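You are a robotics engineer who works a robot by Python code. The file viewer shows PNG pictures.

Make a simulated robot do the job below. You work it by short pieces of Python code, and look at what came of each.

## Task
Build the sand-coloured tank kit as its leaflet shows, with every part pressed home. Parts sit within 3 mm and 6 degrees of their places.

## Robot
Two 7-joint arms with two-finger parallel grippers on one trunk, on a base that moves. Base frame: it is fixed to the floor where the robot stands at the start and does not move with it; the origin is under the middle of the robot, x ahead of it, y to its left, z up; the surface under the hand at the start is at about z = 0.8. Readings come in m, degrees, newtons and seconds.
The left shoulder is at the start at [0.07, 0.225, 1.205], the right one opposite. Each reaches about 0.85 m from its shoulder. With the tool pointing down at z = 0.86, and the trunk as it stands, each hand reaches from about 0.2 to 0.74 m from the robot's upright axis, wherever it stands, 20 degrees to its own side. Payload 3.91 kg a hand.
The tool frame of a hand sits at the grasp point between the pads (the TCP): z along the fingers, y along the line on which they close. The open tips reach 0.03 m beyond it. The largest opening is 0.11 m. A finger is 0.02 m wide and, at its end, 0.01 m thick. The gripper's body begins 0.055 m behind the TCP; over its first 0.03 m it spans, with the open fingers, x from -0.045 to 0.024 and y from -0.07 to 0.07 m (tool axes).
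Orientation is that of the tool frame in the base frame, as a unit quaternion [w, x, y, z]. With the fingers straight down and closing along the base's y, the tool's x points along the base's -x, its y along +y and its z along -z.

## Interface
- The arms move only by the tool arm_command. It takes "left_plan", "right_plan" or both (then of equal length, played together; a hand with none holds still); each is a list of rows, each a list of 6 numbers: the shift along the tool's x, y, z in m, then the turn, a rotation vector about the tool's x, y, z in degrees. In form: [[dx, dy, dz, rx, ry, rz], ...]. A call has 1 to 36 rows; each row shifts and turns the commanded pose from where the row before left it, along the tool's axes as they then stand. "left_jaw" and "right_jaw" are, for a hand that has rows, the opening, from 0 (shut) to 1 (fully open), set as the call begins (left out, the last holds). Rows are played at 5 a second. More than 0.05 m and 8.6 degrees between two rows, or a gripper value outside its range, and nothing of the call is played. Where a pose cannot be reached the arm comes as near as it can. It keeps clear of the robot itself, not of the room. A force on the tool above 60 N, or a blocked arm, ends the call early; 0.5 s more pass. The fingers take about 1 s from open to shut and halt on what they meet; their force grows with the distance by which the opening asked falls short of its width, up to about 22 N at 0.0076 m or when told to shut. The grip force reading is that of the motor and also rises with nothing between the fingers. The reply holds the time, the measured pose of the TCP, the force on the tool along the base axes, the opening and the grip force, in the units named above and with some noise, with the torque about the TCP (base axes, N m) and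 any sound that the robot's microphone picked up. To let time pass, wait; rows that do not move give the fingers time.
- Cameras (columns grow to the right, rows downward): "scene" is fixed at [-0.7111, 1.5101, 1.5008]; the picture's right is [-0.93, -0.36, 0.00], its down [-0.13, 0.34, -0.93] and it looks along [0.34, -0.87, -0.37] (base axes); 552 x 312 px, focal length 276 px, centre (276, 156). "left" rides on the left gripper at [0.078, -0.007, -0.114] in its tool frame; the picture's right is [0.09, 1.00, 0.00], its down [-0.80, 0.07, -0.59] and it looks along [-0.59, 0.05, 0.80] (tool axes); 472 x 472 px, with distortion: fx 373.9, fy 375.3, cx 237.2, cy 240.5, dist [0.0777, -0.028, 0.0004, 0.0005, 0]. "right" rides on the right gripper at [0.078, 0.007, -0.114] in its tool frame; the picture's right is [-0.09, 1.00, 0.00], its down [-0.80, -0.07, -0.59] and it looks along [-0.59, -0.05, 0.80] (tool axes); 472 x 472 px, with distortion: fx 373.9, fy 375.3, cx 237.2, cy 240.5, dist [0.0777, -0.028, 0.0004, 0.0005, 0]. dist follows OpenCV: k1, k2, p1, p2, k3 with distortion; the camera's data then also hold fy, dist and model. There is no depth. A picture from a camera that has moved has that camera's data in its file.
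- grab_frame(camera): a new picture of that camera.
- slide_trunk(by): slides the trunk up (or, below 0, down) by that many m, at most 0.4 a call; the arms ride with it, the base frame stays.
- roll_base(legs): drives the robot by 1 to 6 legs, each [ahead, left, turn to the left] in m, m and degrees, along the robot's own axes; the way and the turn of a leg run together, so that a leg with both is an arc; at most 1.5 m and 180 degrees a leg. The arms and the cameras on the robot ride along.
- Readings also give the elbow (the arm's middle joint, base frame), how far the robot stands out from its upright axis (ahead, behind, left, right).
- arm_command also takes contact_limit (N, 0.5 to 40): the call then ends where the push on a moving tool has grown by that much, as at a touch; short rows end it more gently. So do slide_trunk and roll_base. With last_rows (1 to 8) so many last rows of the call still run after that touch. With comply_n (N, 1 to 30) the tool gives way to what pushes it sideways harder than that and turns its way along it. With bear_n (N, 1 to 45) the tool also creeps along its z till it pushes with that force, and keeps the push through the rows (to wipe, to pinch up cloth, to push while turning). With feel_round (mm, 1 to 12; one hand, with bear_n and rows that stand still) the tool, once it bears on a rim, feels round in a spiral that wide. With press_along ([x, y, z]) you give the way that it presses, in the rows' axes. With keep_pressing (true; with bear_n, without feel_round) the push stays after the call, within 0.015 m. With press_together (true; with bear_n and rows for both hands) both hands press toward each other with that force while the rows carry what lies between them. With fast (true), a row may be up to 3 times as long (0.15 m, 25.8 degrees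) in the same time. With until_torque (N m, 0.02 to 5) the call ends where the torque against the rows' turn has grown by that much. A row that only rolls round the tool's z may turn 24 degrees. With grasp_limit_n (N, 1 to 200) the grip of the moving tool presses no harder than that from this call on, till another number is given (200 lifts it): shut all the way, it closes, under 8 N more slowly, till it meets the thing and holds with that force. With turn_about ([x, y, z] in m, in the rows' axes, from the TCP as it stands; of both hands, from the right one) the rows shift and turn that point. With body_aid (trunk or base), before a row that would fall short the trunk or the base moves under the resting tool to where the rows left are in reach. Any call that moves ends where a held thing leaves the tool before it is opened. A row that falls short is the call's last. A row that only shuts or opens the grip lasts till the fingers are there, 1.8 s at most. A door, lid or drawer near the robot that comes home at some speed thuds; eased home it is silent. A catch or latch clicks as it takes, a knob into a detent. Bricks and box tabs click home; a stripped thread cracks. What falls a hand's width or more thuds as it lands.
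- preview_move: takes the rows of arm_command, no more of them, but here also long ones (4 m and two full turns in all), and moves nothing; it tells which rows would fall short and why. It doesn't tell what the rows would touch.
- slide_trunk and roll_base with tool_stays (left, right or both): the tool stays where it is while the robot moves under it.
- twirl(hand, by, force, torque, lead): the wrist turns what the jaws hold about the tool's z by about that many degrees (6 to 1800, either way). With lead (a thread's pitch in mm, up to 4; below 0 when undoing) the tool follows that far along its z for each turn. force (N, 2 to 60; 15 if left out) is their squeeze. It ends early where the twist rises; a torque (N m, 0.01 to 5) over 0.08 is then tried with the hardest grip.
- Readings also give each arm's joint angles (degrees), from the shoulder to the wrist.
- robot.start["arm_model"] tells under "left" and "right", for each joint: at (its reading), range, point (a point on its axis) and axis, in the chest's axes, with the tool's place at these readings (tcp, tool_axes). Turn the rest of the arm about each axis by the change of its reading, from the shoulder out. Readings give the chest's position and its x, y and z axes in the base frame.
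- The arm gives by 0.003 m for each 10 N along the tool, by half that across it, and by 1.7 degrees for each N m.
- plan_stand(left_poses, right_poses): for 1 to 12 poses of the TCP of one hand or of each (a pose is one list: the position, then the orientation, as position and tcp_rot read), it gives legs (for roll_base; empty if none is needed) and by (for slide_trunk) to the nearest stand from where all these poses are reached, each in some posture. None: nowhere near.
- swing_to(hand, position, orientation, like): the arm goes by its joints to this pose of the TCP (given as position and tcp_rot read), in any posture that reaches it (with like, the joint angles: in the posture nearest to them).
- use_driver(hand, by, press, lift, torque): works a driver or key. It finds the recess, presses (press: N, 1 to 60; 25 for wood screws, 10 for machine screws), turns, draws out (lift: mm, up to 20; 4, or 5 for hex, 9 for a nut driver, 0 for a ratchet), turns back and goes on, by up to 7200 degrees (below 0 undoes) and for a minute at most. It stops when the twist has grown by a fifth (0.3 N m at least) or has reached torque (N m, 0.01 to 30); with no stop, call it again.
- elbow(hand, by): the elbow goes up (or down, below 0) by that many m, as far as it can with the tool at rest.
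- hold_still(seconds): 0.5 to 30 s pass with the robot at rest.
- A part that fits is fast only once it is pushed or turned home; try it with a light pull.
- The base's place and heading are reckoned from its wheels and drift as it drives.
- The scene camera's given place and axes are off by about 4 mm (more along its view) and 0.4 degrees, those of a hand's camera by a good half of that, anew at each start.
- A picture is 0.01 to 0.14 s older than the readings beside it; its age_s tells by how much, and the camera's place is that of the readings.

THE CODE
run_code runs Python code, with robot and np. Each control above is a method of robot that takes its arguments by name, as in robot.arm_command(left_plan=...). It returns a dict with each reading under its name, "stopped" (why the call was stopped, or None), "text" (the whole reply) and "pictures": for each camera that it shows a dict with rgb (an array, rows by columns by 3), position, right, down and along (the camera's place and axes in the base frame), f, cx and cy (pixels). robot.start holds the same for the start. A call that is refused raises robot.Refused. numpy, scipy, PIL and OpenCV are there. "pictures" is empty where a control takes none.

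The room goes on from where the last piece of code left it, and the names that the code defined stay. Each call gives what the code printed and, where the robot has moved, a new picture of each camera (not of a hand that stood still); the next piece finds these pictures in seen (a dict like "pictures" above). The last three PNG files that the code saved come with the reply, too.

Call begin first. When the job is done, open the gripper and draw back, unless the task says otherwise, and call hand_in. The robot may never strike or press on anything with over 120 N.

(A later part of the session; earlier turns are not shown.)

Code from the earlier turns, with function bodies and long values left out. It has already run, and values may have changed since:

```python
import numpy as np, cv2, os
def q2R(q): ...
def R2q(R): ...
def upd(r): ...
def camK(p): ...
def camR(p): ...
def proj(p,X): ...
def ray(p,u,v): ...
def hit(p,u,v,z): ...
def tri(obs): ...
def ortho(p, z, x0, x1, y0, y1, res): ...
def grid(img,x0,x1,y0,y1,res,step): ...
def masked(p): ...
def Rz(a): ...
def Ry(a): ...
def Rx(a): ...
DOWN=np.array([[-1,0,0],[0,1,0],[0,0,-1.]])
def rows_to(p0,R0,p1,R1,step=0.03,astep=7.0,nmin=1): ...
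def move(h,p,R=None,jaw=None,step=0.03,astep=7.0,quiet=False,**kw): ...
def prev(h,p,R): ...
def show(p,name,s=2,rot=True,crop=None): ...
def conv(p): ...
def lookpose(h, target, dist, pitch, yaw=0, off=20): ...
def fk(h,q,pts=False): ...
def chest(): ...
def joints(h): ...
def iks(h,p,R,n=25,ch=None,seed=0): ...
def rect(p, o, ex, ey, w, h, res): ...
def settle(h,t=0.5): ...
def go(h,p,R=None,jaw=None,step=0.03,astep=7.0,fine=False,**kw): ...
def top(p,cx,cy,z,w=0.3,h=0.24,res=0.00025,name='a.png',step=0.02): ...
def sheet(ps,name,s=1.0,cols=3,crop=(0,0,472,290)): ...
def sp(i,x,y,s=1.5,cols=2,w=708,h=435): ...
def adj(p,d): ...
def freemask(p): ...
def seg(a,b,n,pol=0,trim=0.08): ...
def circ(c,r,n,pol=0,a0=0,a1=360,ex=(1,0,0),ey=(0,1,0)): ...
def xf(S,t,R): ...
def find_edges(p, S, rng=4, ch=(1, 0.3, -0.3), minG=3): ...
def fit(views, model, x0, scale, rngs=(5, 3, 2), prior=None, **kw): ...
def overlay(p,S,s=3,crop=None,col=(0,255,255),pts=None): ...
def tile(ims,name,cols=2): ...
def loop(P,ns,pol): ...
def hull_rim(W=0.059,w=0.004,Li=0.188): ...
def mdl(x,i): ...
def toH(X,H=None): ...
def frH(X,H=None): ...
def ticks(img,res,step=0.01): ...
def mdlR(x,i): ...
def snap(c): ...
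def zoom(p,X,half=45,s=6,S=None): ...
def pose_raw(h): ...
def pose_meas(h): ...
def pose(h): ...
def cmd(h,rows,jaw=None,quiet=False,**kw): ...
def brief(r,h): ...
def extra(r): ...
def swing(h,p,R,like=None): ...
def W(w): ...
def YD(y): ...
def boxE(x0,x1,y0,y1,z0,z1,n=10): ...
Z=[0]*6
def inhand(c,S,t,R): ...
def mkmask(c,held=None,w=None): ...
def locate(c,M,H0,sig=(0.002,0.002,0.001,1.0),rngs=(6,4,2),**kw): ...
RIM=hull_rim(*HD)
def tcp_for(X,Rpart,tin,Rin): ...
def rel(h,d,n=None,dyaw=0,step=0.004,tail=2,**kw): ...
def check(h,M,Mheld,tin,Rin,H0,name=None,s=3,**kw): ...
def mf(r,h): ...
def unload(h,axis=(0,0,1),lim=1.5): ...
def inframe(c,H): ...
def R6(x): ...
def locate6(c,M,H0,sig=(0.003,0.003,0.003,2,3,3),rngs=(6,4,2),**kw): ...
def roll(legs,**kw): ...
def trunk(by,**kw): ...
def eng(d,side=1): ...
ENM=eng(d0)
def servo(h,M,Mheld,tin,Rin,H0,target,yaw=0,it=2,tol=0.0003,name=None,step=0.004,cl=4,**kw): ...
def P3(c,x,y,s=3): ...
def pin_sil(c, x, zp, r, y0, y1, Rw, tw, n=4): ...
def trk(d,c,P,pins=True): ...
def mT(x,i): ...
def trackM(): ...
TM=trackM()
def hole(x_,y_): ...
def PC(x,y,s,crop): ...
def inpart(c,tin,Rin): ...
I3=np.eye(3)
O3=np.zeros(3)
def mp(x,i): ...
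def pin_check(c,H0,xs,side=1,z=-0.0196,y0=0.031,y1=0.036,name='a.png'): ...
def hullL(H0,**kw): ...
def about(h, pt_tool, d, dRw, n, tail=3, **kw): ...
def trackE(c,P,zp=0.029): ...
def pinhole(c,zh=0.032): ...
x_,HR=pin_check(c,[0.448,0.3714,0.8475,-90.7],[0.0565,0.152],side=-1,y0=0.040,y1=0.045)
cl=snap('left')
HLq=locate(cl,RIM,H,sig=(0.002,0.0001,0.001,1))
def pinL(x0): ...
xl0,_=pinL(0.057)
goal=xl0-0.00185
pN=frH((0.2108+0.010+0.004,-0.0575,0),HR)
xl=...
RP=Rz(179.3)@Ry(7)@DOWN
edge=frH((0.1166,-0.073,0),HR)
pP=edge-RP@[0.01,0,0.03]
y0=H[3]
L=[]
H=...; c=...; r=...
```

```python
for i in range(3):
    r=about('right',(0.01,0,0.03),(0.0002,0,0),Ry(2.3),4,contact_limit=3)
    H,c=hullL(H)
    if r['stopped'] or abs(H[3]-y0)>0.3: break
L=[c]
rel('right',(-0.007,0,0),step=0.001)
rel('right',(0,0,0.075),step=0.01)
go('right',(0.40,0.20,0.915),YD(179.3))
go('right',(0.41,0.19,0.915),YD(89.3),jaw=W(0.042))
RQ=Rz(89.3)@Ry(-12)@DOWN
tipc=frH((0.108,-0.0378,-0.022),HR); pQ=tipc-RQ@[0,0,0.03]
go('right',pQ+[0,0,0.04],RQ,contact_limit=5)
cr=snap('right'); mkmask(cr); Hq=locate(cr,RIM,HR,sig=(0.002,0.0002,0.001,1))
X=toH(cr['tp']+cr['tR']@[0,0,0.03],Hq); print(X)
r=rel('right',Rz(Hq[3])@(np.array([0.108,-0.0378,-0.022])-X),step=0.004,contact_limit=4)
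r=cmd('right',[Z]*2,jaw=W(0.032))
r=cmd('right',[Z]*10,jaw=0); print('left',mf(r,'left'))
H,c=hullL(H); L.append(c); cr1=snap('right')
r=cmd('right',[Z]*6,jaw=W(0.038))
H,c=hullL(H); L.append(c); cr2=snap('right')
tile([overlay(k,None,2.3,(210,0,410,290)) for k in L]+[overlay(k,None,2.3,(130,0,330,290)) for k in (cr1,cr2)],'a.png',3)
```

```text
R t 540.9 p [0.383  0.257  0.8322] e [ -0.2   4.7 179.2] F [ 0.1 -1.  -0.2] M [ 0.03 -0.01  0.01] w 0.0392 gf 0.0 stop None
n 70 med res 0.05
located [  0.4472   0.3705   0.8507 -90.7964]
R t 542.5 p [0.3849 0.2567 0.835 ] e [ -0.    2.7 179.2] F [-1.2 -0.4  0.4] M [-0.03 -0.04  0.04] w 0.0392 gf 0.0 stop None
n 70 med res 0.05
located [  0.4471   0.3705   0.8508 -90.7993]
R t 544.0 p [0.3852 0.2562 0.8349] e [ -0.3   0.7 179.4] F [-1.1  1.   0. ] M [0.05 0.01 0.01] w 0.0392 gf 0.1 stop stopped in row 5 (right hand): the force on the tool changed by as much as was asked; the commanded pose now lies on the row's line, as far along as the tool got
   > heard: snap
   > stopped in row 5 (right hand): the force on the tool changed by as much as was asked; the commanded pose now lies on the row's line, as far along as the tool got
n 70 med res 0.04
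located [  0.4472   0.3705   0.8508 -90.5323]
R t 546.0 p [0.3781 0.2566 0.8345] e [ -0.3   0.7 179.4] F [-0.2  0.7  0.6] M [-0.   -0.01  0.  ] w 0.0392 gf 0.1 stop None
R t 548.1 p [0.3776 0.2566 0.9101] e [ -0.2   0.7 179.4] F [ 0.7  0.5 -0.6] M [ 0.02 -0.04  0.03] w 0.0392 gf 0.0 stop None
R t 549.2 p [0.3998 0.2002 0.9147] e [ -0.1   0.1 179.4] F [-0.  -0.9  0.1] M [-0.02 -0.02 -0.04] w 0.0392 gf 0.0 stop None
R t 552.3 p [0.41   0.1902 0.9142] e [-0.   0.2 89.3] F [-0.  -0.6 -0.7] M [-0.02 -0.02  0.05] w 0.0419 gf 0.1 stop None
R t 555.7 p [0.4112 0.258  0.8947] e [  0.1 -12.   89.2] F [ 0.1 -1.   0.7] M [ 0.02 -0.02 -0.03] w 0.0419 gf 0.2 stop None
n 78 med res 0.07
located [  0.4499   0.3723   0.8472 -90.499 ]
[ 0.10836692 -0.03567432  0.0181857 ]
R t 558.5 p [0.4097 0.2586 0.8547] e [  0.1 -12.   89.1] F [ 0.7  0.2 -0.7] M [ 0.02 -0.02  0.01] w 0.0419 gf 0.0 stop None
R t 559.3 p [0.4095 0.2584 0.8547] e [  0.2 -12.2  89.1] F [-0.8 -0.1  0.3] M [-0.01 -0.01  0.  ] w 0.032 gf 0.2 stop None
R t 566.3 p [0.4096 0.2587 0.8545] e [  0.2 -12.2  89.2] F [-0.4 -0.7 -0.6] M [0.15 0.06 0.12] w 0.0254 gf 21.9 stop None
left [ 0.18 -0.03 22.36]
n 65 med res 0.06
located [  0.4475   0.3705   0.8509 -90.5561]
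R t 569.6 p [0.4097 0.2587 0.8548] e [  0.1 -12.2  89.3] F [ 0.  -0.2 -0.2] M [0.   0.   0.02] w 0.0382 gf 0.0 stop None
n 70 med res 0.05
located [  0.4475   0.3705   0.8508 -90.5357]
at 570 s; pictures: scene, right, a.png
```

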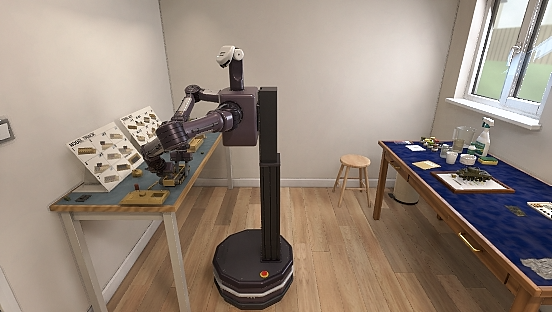

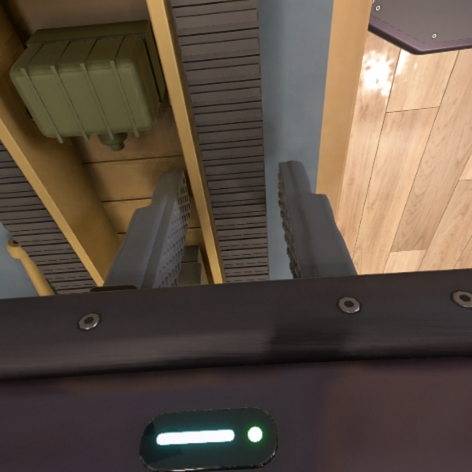

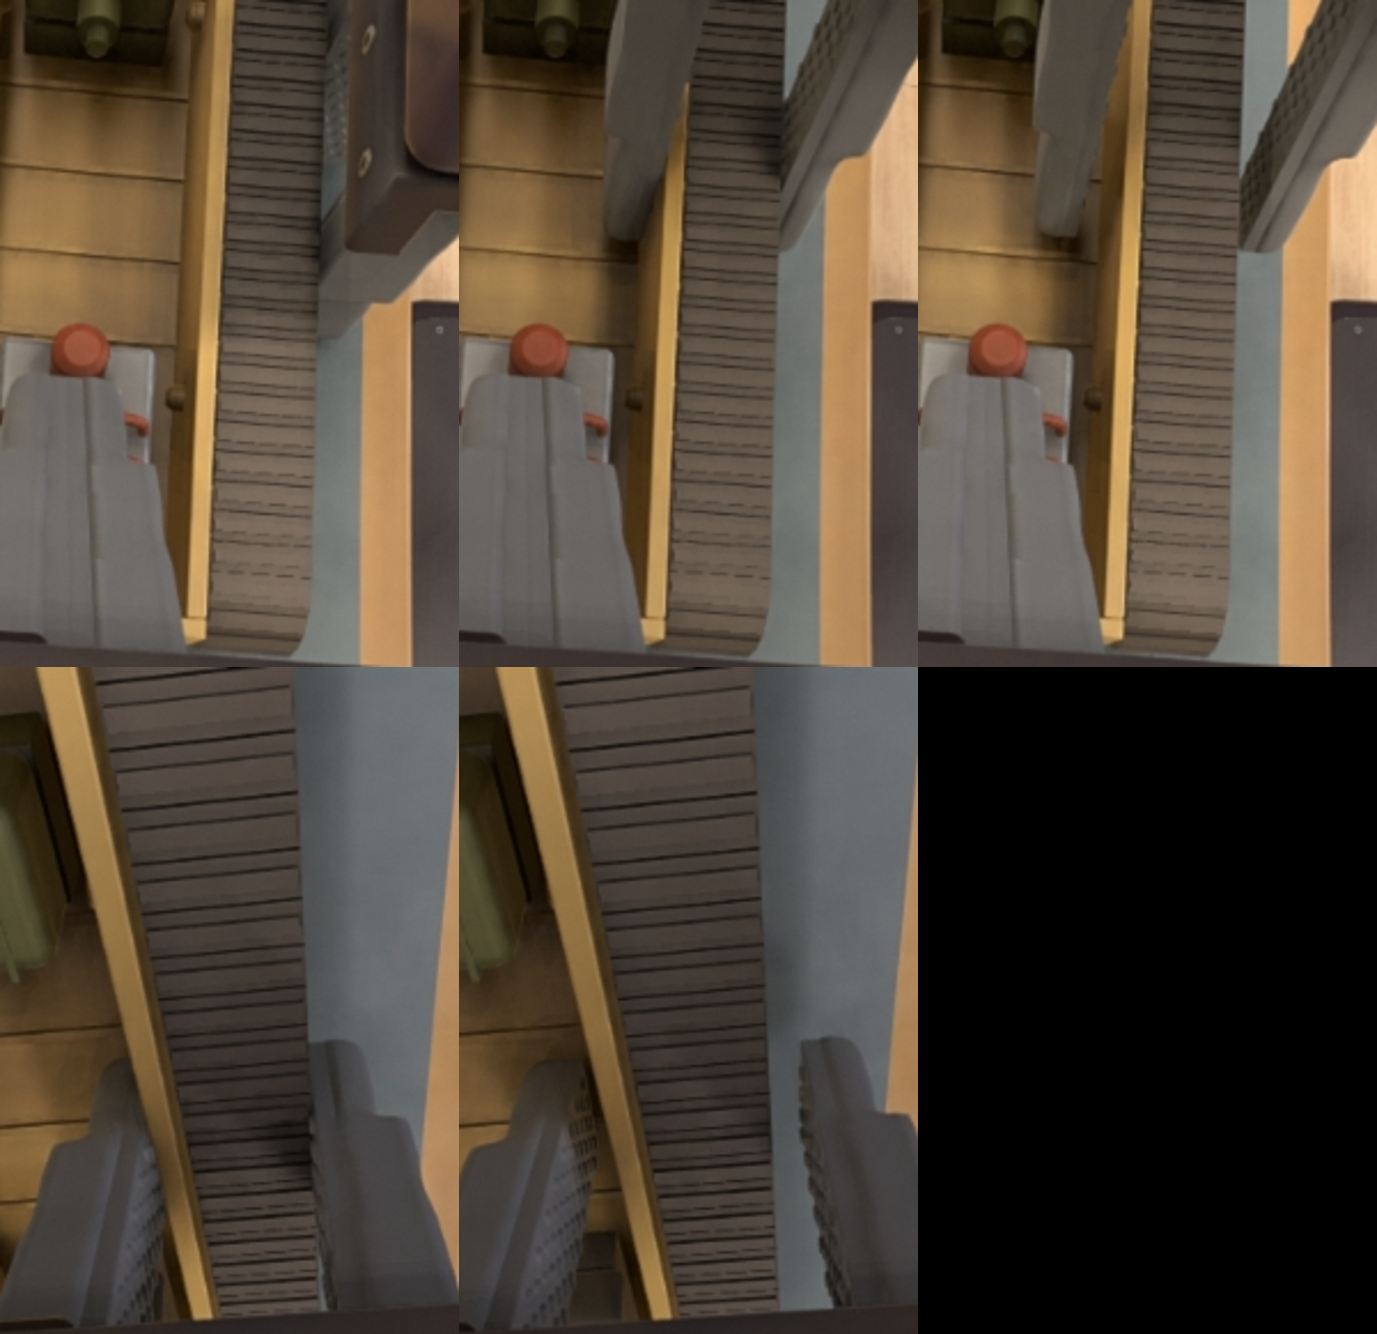

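```python
rel('right',(0,-0.012,0.06),step=0.008)
unload('left')
rel('left',(0,0.01,0.05),step=0.006)
go('right',(0.45,0.02,1.0),YD(120),jaw=1)
go('left',(0.46,0.42,0.99),YD(-270),jaw=1)
DK=[]
for yaw,pitch,dist,tg in ((-270,10,0.30,(0.52,0.485,0.82)),(-180,0,0.33,(0.50,0.485,0.82)),(-90,-10,0.32,(0.52,0.485,0.82)),(-90,20,0.32,(0.52,0.485,0.82)),(0,5,0.34,(0.51,0.485,0.82))):
    p,R=lookpose('left',tg,dist,pitch,yaw,off=19)
    r=go('left',p,R); print(joints('left')); DK.append(snap('left'))
sheet(DK,'a.png',1.5,2)
```

```text
R t 571.7 p [0.4093 0.2468 0.9143] e [  0.  -12.2  89.3] F [ 0.3  0.1 -0.5] M [-0.02  0.02  0.02] w 0.0382 gf 0.1 stop None
L t 575.7 p [0.4483 0.3575 0.8863] e [-0.3 45.3 89.8] F [1.3 0.  3.4] M [-0.04 -0.05  0.04] w 0.0 gf 17.4 stop None
L t 578.0 p [0.4482 0.3677 0.937 ] e [-0.2 45.2 89.8] F [-0.5  0.1 -0.1] M [-0.   -0.01  0.  ] w 0.0 gf 17.1 stop None
R t 581.2 p [0.448  0.0191 1.0007] e [  0.1  -0.1 120.1] F [-0.6 -1.   0.8] M [ 0.   -0.02  0.  ] w 0.1098 gf 0.0 stop None
L t 583.3 p [0.4599 0.4198 0.9912] e [ 0.2 -0.1 90.1] F [-0.8  0.3 -0.2] M [-0.03  0.   -0.03] w 0.1096 gf 0.1 stop None
L t 584.9 p [0.5125 0.4363 0.9833] e [ -0.1 -10.2  89.8] F [ 0.6 -0.4  0.5] M [-0.01 -0.01  0.01] w 0.1096 gf 0.1 stop None
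[ 122.6   29.8 -126.4  102.4  -75.6   18.8 -115.5]
L t 588.2 p [0.5306 0.4781 1.018 ] e [  -0.     0.1 -179.9] F [0.4 0.  1. ] M [-0.02 -0.02  0.01] w 0.1096 gf 0.0 stop None
[ 125.1   41.7 -124.3   98.6  -76.6   23.5  -38.2]
L t 591.3 p [0.526  0.4776 1.0096] e [ -0.   10.1 -90.1] F [-0.7 -0.4  0.2] M [ 0.02 -0.01  0.02] w 0.1096 gf 0.1 stop None
[ 127.3   33.3 -130.    99.9  -76.9   21.6   56.9]
L t 593.7 p [0.5267 0.5751 0.9886] e [ -0.1 -20.1 -89.9] F [-0.7  0.3 -0.1] M [-0.02  0.02 -0.02] w 0.1096 gf 0.0 stop None
[ 124.2   61.2 -130.3   90.8  -70.    33.3   29.6]
L t 597.0 p [0.4589 0.4906 1.0233] e [ 0. -5.  0.] F [ 0.   0.9 -0.5] M [0.   0.01 0.  ] w 0.1096 gf 0.0 stop None
[ 132.4   55.9 -123.7  120.1  -78.5   16.2  149.6]
at 597 s; pictures: scene, right, left, a.png
```

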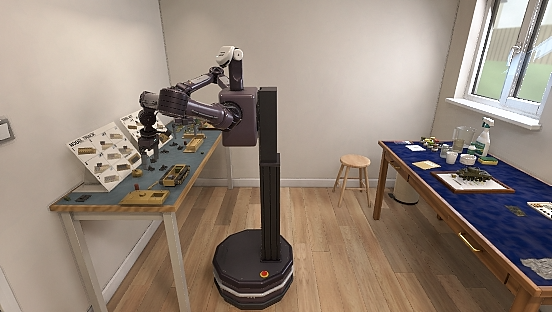

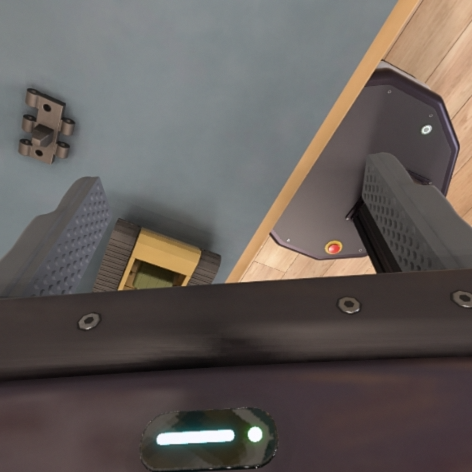

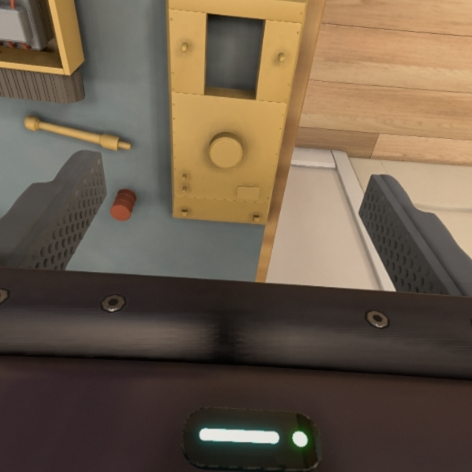

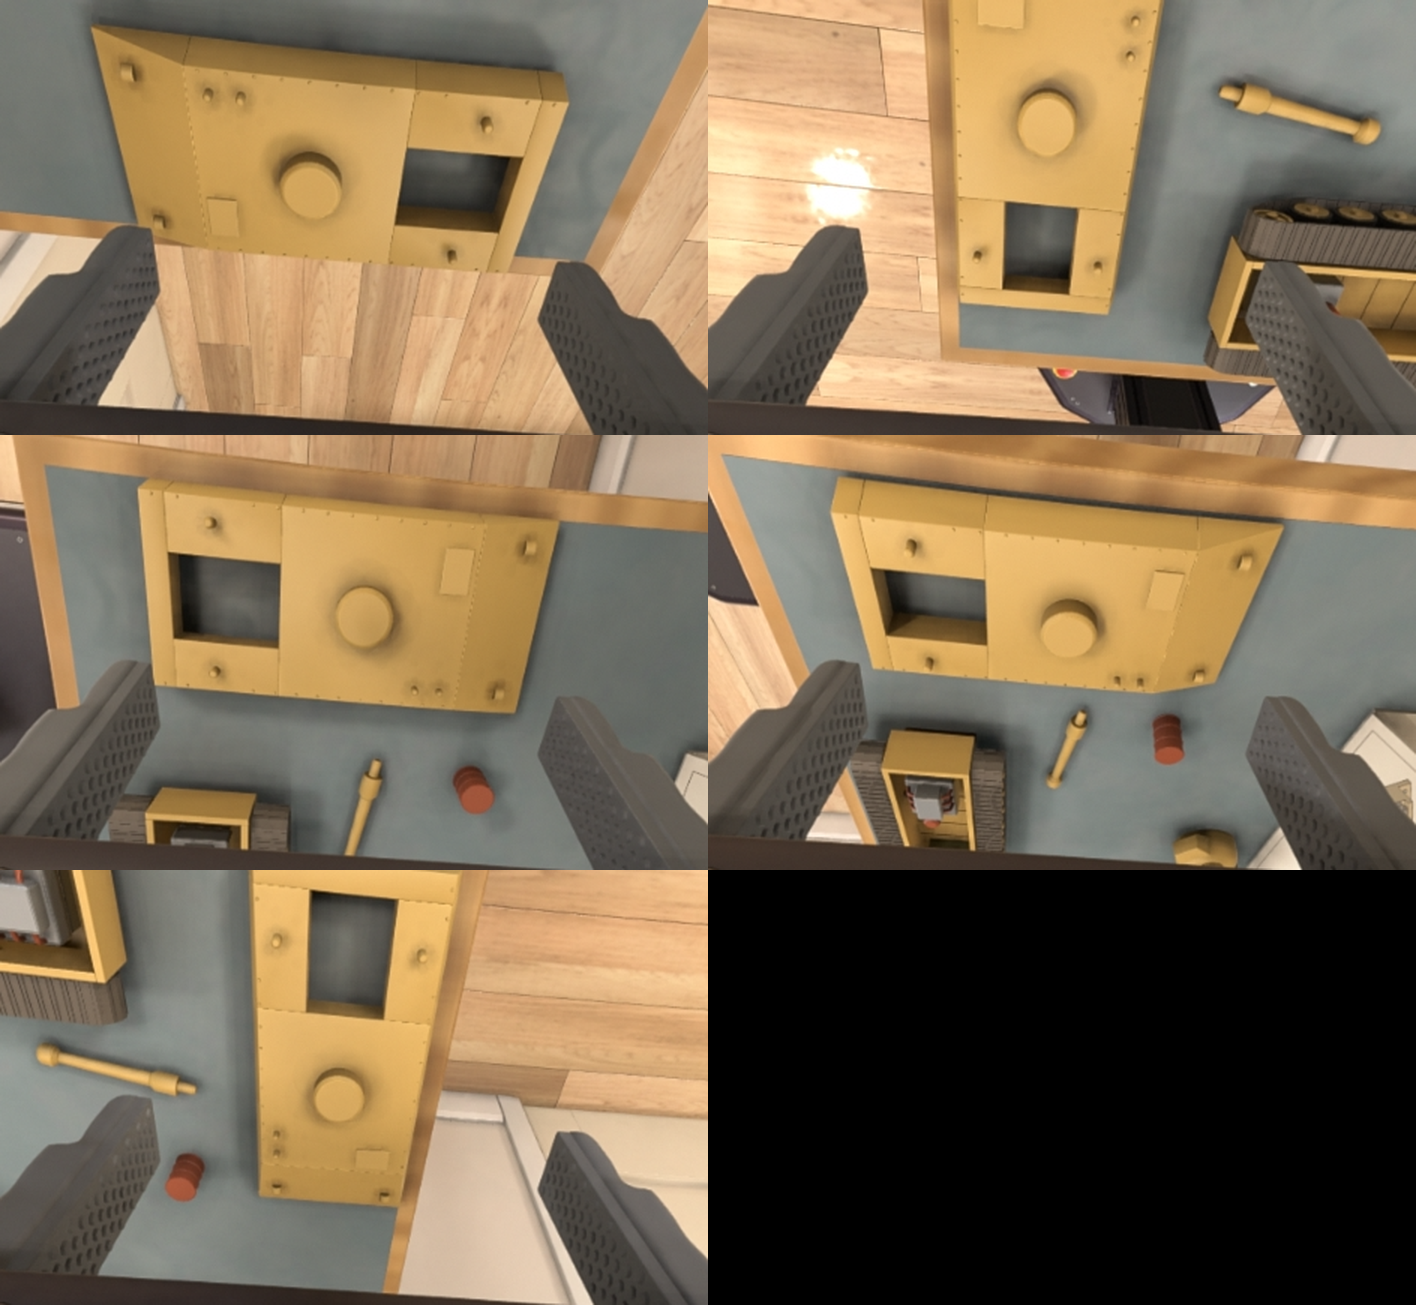

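```python
raw={'open rear R':{0:(523,158),1:(1069,295),2:(175,638),4:(312,891)},
'open rear L':{0:(499,233),1:(1003,289),2:(168,552),3:(871,568),4:(398,900)},
'open front R':{0:(407,148),1:(1078,209),2:(279,648),3:(988,646),4:(306,1012)},
'open front L':{0:(395,224),1:(1005,203),2:(281,563),3:(985,579),4:(384,1019)},
'nose R':{0:(92,26),2:(514,713),3:(1215,685),4:(259,1196)},
'nose L':{2:(559,521),3:(1284,525),4:(400,1207)},
'rear bot R':{0:(563,73)},
'rear top R':{0:(568,103),1:(1109,313),2:(156,686),3:(874,667)},
'rear top L':{1:(960,302),2:(138,488),3:(832,512)},
'rear bot L':{2:(142,479),3:(838,477)},
'peg drum R':{0:(488,127),1:(1098,268),2:(214,672),3:(930,667),4:(276,942)},
'peg drum L':{0:(453,258),1:(977,258),2:(209,523),3:(910,552),4:(423,957)},
'peg box rear':{0:(240,101),1:(1131,56),2:(414,692),3:(1117,684),4:(276,1137)},
'peg box front':{0:(207,97),1:(1136,22),2:(439,693),3:(1140,686),4:(276,1156)},
'boss':{0:(311,190),1:(1046,126),2:(364,618),3:(1068,635),4:(339,1098)},
'break R':{0:(184,66),2:(453,706),3:(1153,694)},
'break L':{2:(480,524),3:(1197,551),4:(406,1174)}}
E={}
for k,v in raw.items():
    if len(v)<2: continue
    X,e=tri([(DK[i],)+sp(i,*xy) for i,xy in v.items()]); E[k]=X; print(k,np.round(X,4),np.abs(e).max())
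```

```text
open rear R [0.4324 0.466  0.8243] 1.9
open rear L [0.4325 0.5071 0.8251] 1.5
open front R [0.4879 0.4653 0.8252] 1.7
open front L [0.4878 0.5072 0.8245] 1.3
nose R [0.6293 0.4333 0.8082] 1.7
nose L [0.63   0.5373 0.8077] 0.8
rear top R [0.4203 0.4392 0.8241] 1.3
rear top L [0.4217 0.5341 0.8268] 0.7
rear bot L [0.4187 0.5378 0.8062] 2.3
peg drum R [0.4543 0.4502 0.8301] 2.1
peg drum L [0.4543 0.522  0.83  ] 1.6
peg box rear [0.5643 0.4487 0.8295] 2.2
peg box front [0.5781 0.4487 0.8296] 1.6
boss [0.532  0.4861 0.834 ] 2.2
break R [0.5875 0.4392 0.825 ] 2.5
break L [0.5862 0.5336 0.8278] 1.8
at 597 s; pictures: none, as the robot has not moved
```

```python
# deck frame: origin rear bottom middle, x to the nose, z=0 at its underside
def deckM(d,cam=None):
    Ld,Wb,Wt,Hd,o0,o1,Wo,bx,br,bh=d
    S=[loop([(o0,-Wo/2,Hd),(o1,-Wo/2,Hd),(o1,Wo/2,Hd),(o0,Wo/2,Hd)],[14,12,14,12],-1), circ((bx,0,Hd+bh),br,28,0), seg((Ld,-Wb/2,0.0005),(Ld,Wb/2,0.0005),20,1)]
    for s in (-1,1):
        vis=cam is None or s*cam[1]>Wb/2-(cam[2])*(Wb-Wt)/2/Hd
        if vis: S.append(seg((0,s*Wb/2,0),(Ld,s*Wb/2,0),30,-s,0.04))
        S.append(seg((0,s*Wt/2,Hd),(0.165,s*Wt/2,Hd),24,-s,0.04))
    S.append(seg((0.0008,Wt/2,Hd),(0.0008,-Wt/2,Hd),16,1))
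    return np.vstack(S)
for c in DK: mkmask(c,w=0.11)
def mD(x,i):
    c=adj(DK[i],np.r_[x[14+3*i:17+3*i],0,0,0]); P=x[10:14]
    return c,xf(deckM(x[:10],toH(c['position'],P)),P[:3],Rz(P[3]))
x0=np.r_[0.210,0.104,0.095,0.0175,0.0129,0.0683,0.0415,0.1125,0.0165,0.01, 0.4195,0.486,0.8075,-0.2,np.zeros(15)]
xd=fit(5,mD,x0,np.r_[[0.001]*13,0.3,[0.001]*15],(3,2,2,1.5),prior=lambda x:np.r_[x[14:]/0.0007*0.4,(x[:13]-x0[:13])/0.002*0.2])
print(np.round(xd[:10]*1000,1),np.round(xd[10:14],4),np.round(xd[14:]*1000,1))
tile([overlay(*mD(xd,i),1.5) for i in range(5)],'a.png')
```

```text
Traceback (most recent call last):
  File "code87", line 17, in <module>
    xd=fit(5,mD,x0,np.r_[[0.001]*13,0.3,[0.001]*15],(3,2,2,1.5),prior=lambda x:np.r_[x[14:]/0.0007*0.4,(x[:13]-x0[:13])/0.002*0.2])
  File "code17", line 48, in fit
    s=least_squares(f,x/scale,loss='soft_l1',f_scale=0.4,diff_step=None); x=s.x*scale
  File "code17", line 45, in f
    p,S=model(z*scale,i); out.append((((proj(p,S[:,:3])-E)*n).sum(1))[ok])
                                        ~~~~~~~~~~~~~~~^~
ValueError: operands could not be broadcast together with shapes (194,2) (224,2)
at 597 s; pictures: none, as the robot has not moved
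```

```python
CAMS=[toH(c['position'],x0[10:14]) for c in DK]
def deckM(d,cam=None):
    Ld,Wb,Wt,Hd,o0,o1,Wo,bx,br,bh=d
    S=[loop([(o0,-Wo/2,Hd),(o1,-Wo/2,Hd),(o1,Wo/2,Hd),(o0,Wo/2,Hd)],[14,12,14,12],-1), circ((bx,0,Hd+bh),br,28,0), seg((Ld,-Wb/2,0.0005),(Ld,Wb/2,0.0005),20,1)]
    for s in (-1,1):
        vis=cam is None or s*cam[1]>0.06-cam[2]*0.25
        if vis: S.append(seg((0,s*Wb/2,0),(Ld,s*Wb/2,0),30,-s,0.04))
        S.append(seg((0,s*Wt/2,Hd),(0.165,s*Wt/2,Hd),24,-s,0.04))
    S.append(seg((0.0008,Wt/2,Hd),(0.0008,-Wt/2,Hd),16,1))
    return np.vstack(S)
def mD(x,i):
    c=adj(DK[i],np.r_[x[14+3*i:17+3*i],0,0,0]); P=x[10:14]
    return c,xf(deckM(x[:10],CAMS[i]),P[:3],Rz(P[3]))
xd=fit(5,mD,x0,np.r_[[0.001]*13,0.3,[0.001]*15],(3,2,2,1.5),prior=lambda x:np.r_[x[14:]/0.0007*0.4,(x[:13]-x0[:13])/0.002*0.2])
print(np.round(xd[:10]*1000,1),np.round(xd[10:14],4),np.round(xd[14:]*1000,1))
tile([overlay(*mD(xd,i),1.5) for i in range(5)],'a.png')
```

```text
n 967 med res 0.12
[211.9 103.6  94.3  20.3  12.8  68.8  42.  112.9  14.6   9.1] [ 0.4191  0.4862  0.8046 -0.241 ] [-0.5  0.8 -0.1  1.5  1.1  0.5  0.1  1.1 -0.4  0.5 -0.4 -0.1  0.6 -0.9  0.5]
at 597 s; pictures: a.png
```

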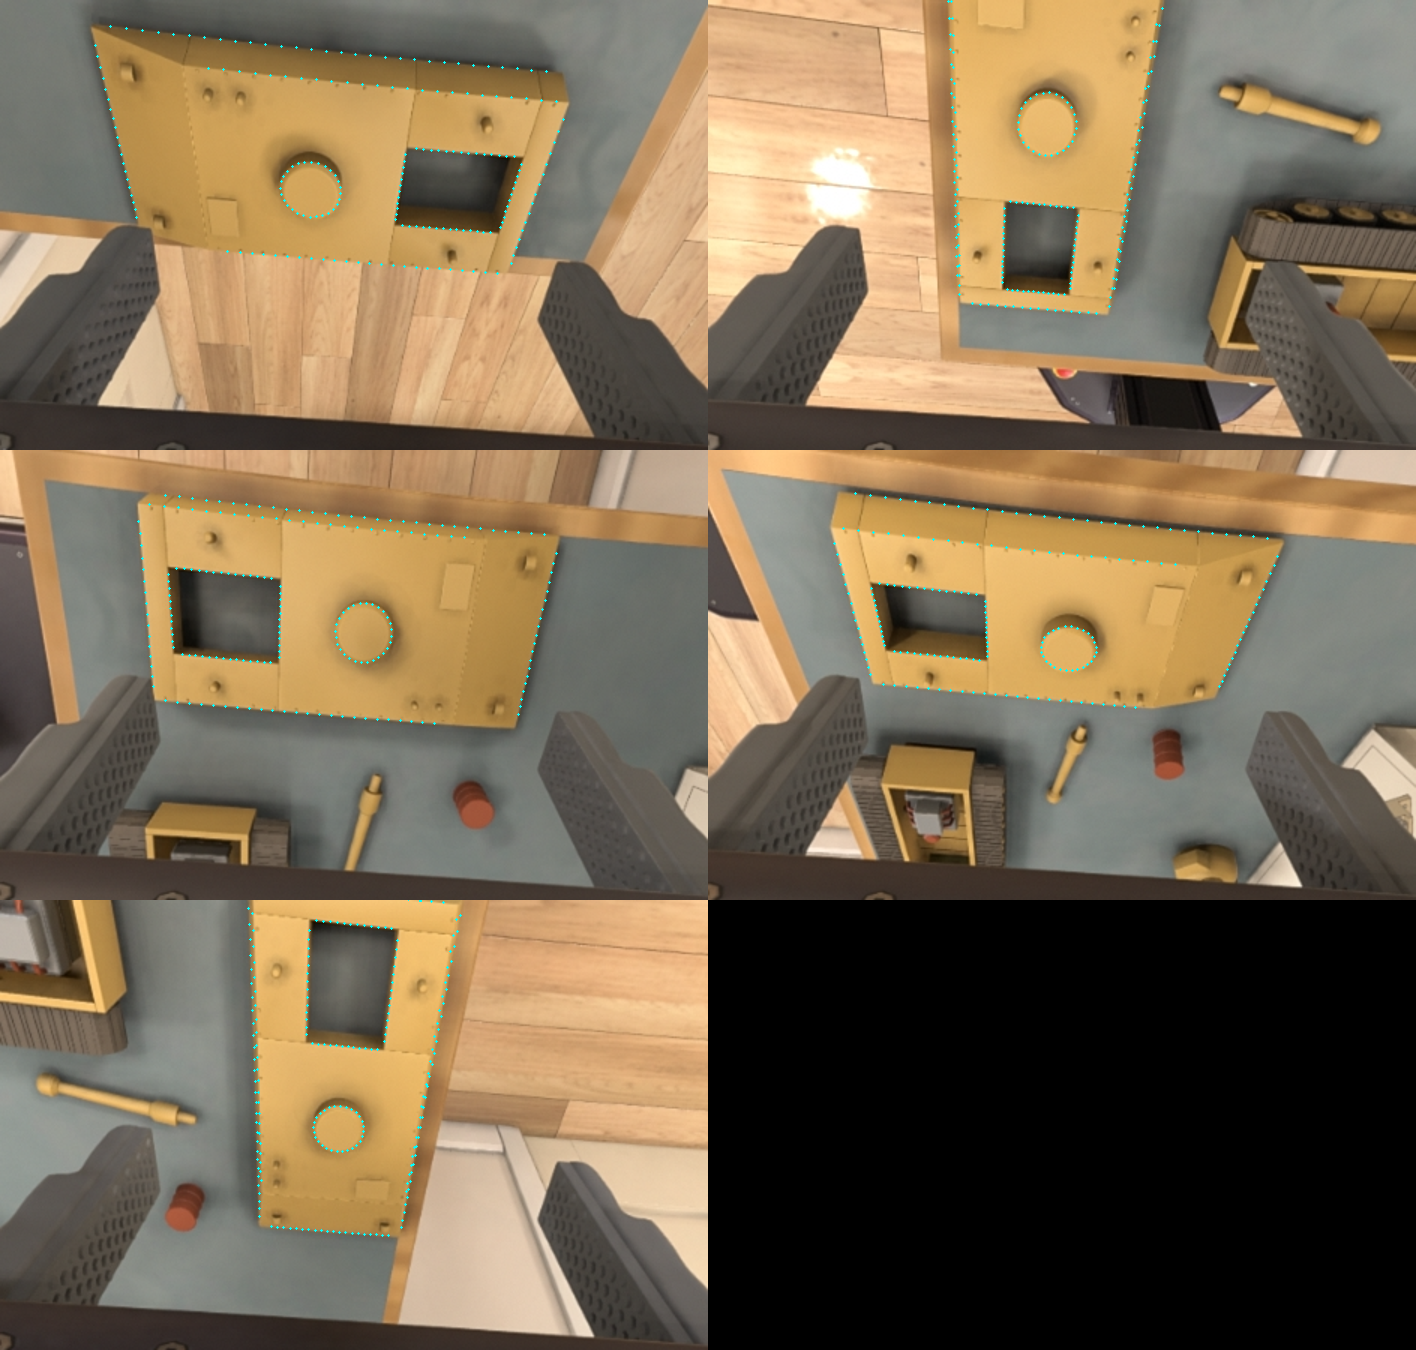

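```python
DD=xd[:10].copy(); DP=xd[10:14].copy()
go('left',(0.53,0.52,1.0),YD(0))
V=[]
for yaw,pitch,dist,tg in ((180,-12,0.30,(0.448,0.265,0.84)),(90,15,0.26,(0.448,0.245,0.84))):
    p,R=lookpose('right',tg,dist,pitch,yaw,off=19)
    go('right',p,R); c=snap('right'); mkmask(c); c['H']=locate(c,RIM,[0.449,0.372,0.8472,-90.5]); V.append(c)
ALL=np.vstack([RIM,xf(ENM[:40],np.array([0.0402,0,-0.0303]),Rz(0)),xf(loop([(-0.012,-0.0115,0.0287),(0.012,-0.0115,0.0287),(0.012,0.0115,0.0287),(-0.012,0.0115,0.0287)],[6]*4,0),np.array([0.1603,0,-0.0303]),Rz(90)),
   xf(TM[:72],np.array([0.1043,0.0295,-0.0455]),Rz(180)),xf(TM[:72],np.array([0.1043,-0.0295,-0.0455]),Rz(0))])
for c,nm in zip(V,'ab'): overlay(c,xf(ALL,c['H'][:3],Rz(c['H'][3])),3).save(nm+'.png')
```

```text
L t 598.5 p [0.5307 0.5202 1.0002] e [-0.1 -0.   0. ] F [-0.2 -0.5  0. ] M [0.   0.03 0.01] w 0.1096 gf 0.1 stop None
R t 600.9 p [0.4339 0.2721 1.0107] e [  0.2  12.  180. ] F [ 1.  -0.2 -1.2] M [ 0.   -0.02  0.01] w 0.1098 gf 0.1 stop None
n 140 med res 0.06
located [  0.448    0.3716   0.8473 -90.2917]
R t 604.5 p [0.4556 0.2059 0.9622] e [ -0.1 -15.1  89.9] F [-1.2  1.  -1. ] M [0.02 0.02 0.  ] w 0.1098 gf 0.0 stop None
n 140 med res 0.06
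located [  0.4482   0.3716   0.8465 -90.244 ]
at 605 s; pictures: scene, right, left, a.png, b.png
```

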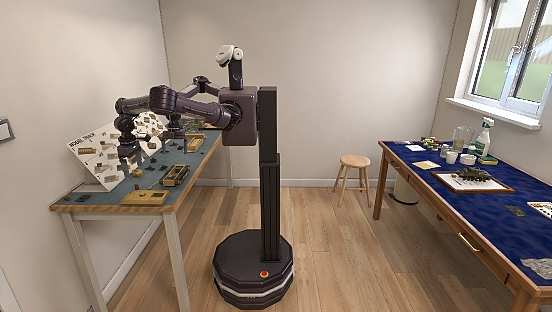

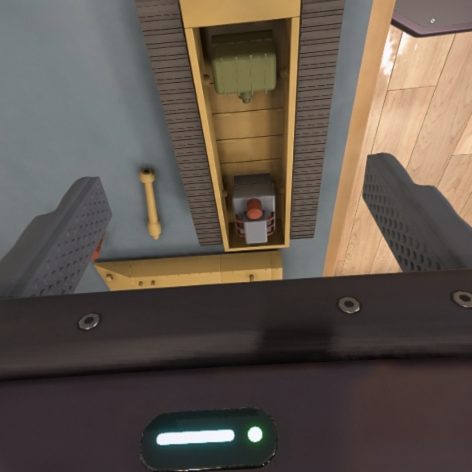

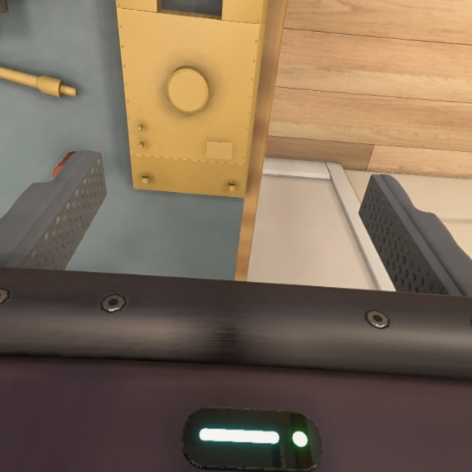

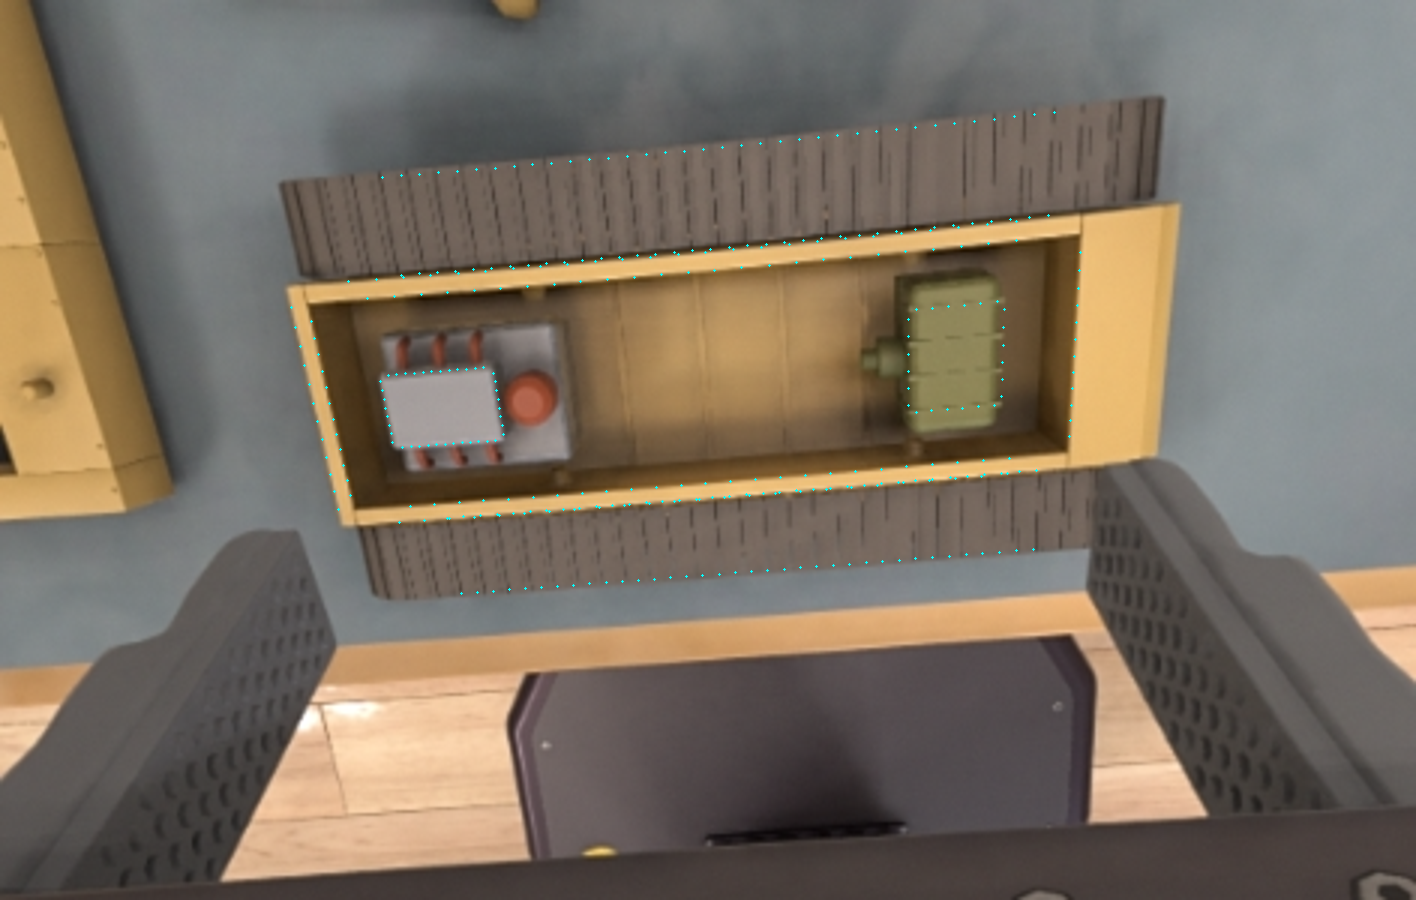

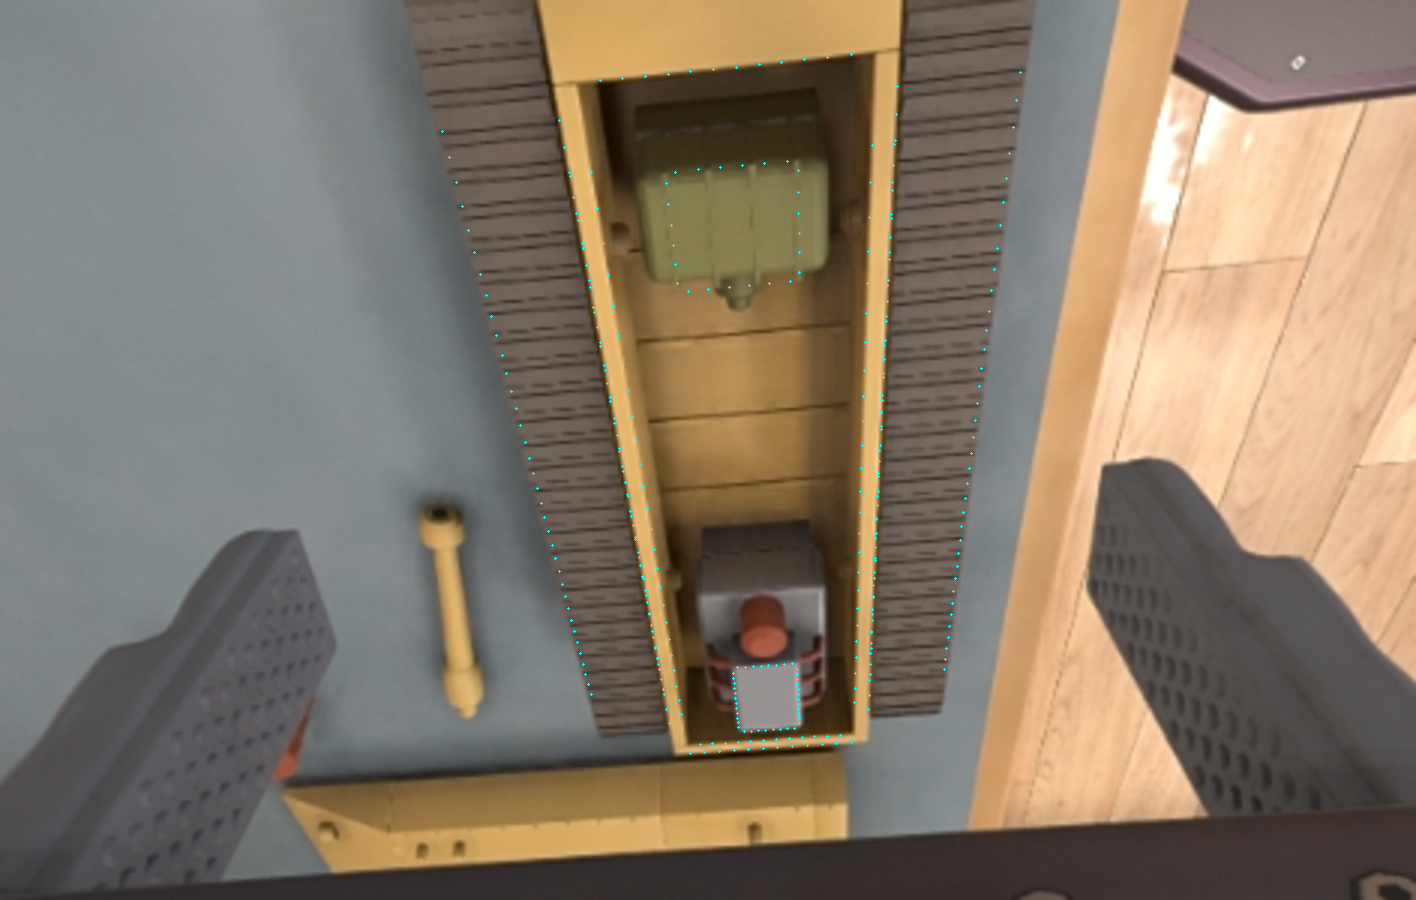

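```python
HR=(V[0]['H']+V[1]['H'])/2
go('right',(0.45,0.02,1.0),YD(100))
g=frH((DD[7],0,0),DP)
go('left',(g[0],g[1],0.885),YD(DP[3]),jaw=W(0.042))
c=snap('left'); mkmask(c); DM=deckM(DD,np.array([0,0,0.2]))
P_=locate(c,DM,DP,rngs=(5,3,2)); X=toH(c['tp'],P_); print(X)
rel('left',Rz(P_[3])@np.array([DD[7]-X[0],-X[1],-0.024]),dyaw=0,step=0.005,contact_limit=3)
r=rel('left',(0,0,-0.009),step=0.001,contact_limit=2.5)
rel('left',(0,0,0.0004))
r=cmd('left',[Z]*2,jaw=W(0.036))
r=cmd('left',[Z]*5,jaw=0)
GP=pose('left'); c1=snap('left'); mkmask(c1); P1=locate(c1,DM,P_,rngs=(5,3,2))
Rin=c1['tR'].T@Rz(P1[3]); tin=c1['tR'].T@(P1[:3]-c1['tp']); print(np.round(Rin,4),tin)
rel('left',(0,0,0.09),step=0.012)
c2=snap('left')
tile([overlay(c,inhand(c,DM,tin,Rin),1.5) for c in (c1,c2)],'a.png')
```

```text
R t 606.6 p [0.4498 0.0197 1.0025] e [-0.2 -0.3 99.8] F [ 0.   0.  -0.9] M [ 0.02  0.02 -0.01] w 0.1098 gf 0.0 stop None
L t 608.9 p [0.5325 0.486  0.8846] e [-0.  -0.  -0.4] F [-0.4 -0.6  0.5] M [0.   0.   0.01] w 0.0417 gf 0.0 stop None
n 74 med res 0.25
located [ 0.4185  0.4861  0.8043 -0.2004]
[0.11358068 0.0007403  0.08048311]
L t 610.4 p [0.5319 0.4852 0.8606] e [ 0.1 -0.  -0.4] F [ 0.4  0.4 -0.1] M [0.04 0.01 0.01] w 0.0417 gf 0.1 stop None
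L t 612.6 p [0.5333 0.485  0.8554] e [ 0.  -0.  -0.5] F [-0.5 -0.  -0.6] M [ 0.   -0.04 -0.04] w 0.0417 gf 0.1 stop stopped in row 8 (left hand): the force on the tool changed by as much as was asked; the commanded pose now lies on the row's line, as far along as the tool got
   > stopped in row 8 (left hand): the force on the tool changed by as much as was asked; the commanded pose now lies on the row's line, as far along as the tool got
L t 613.2 p [0.5333 0.485  0.8557] e [-0.  -0.1 -0.5] F [-0.6 -0.4  0.3] M [0.02 0.   0.  ] w 0.0417 gf 0.0 stop None
L t 614.0 p [0.5333 0.485  0.8557] e [-0.  -0.  -0.5] F [-0.8 -0.3  0.6] M [-0.   -0.04 -0.02] w 0.0357 gf 0.2 stop None
L t 615.6 p [0.5331 0.485  0.8559] e [-0.   0.  -0.4] F [-0.9  0.4 -0.3] M [-0.   -0.01  0.01] w 0.0289 gf 22.2 stop None
n 68 med res 0.15
located [ 0.4186  0.4858  0.8045 -0.3412]
[[-1.      0.0014  0.0017]
 [ 0.0014  1.     -0.0028]
 [-0.0018 -0.0027 -1.    ]] [0.11379236 0.00007253 0.05221842]
L t 617.7 p [0.5322 0.4849 0.9458] e [-0.   0.  -0.4] F [-0.6  0.1 -0.6] M [ 0.    0.01 -0.03] w 0.0289 gf 22.0 stop None
at 618 s; pictures: scene, right, left, a.png
```

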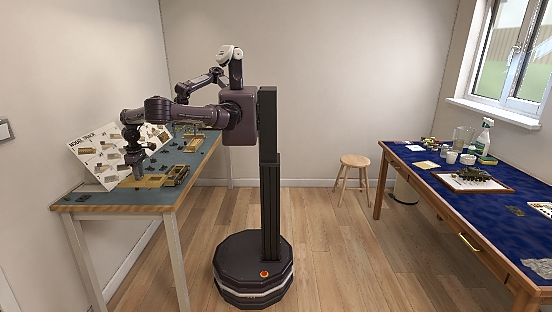

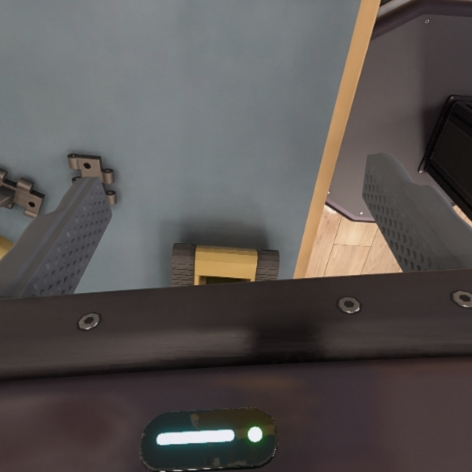

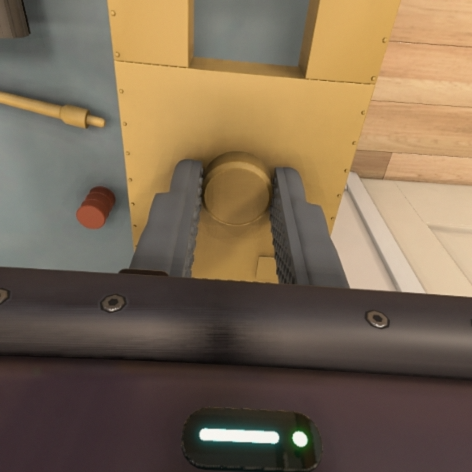

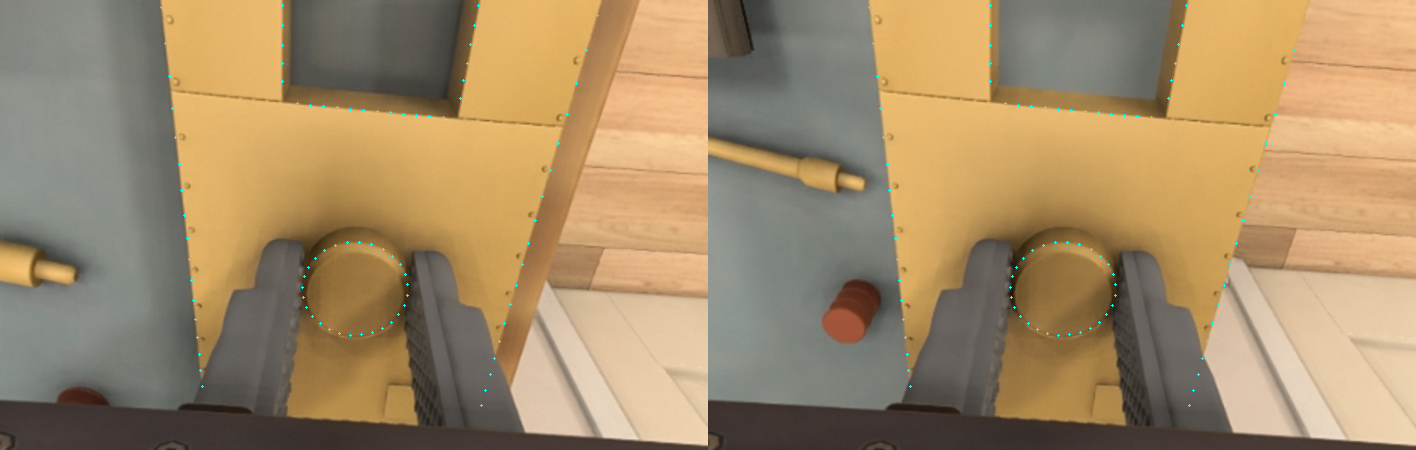

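```python
go('left',(0.50,0.42,1.05),YD(0))
go('left',(0.50,0.38,1.15),Rx(-20)@YD(0))
Rr=Rz(90)@Ry(-85)@DOWN
prev('right',(0.49,0.13,1.02),Rr)
for o in iks('right',(0.49,0.13,1.02),Rr,8): print('R',round(o[0]),np.round(o[1]),np.round(o[2],2))
print(joints('right'))
```

```text
L t 619.4 p [0.5009 0.4202 1.0502] e [-0.   0.   0.1] F [ 0.7  0.3 -0.6] M [0.01 0.01 0.01] w 0.0289 gf 21.6 stop None
L t 620.8 p [0.5005 0.3797 1.1491] e [-19.9  -0.1   0.2] F [ 0.4 -0.1 -1.3] M [ 0.01 -0.01 -0.01] w 0.0289 gf 22.0 stop None
every row is in reach
R 39 [ 39.  64. -52. 105. -32.  48.  50.] [ 0.2  -0.25  1.1 ]
[ 127.8   49.9 -123.2  119.7  -75.5   18.6   55.7]
at 621 s; pictures: scene, left
```

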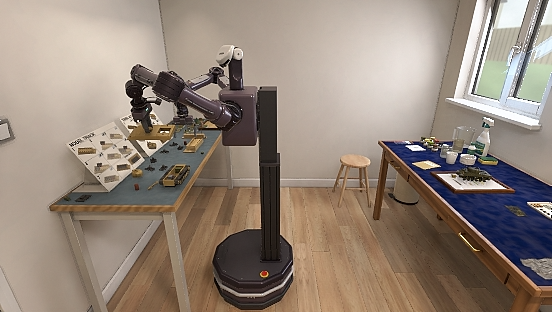

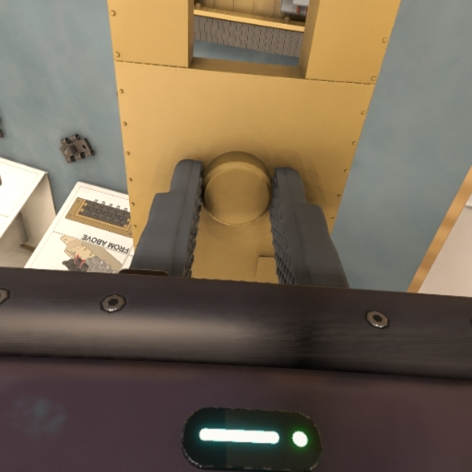

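```python
go('right',(0.49,0.15,1.03),Rr,astep=8); print(joints('right'))
cu=snap('right'); cl=snap('left')
PD=(cl['tp']+cl['tR']@tin, cl['tR']@Rin)
UB=np.vstack([loop([(0,-0.0518,0),(0.2119,-0.0518,0),(0.2119,0.0518,0),(0,0.0518,0)],[40,20,40,20],1),loop([(0.004,-0.025,0),(0.1885,-0.025,0),(0.1885,0.025,0),(0.004,0.025,0)],[40,12,40,12],1)])
overlay(cu,xf(UB,*PD),3).save('a.png')
```

```text
R t 623.5 p [0.4897 0.149  1.0297] e [  1.2 -84.9  88.8] F [-0.6 -0.7 -0.9] M [ 0.01 -0.   -0.01] w 0.1098 gf 0.1 stop None
[  82.2   67.  -107.5  108.2    3.1   47.5   68.5]
at 624 s; pictures: scene, right, a.png
```

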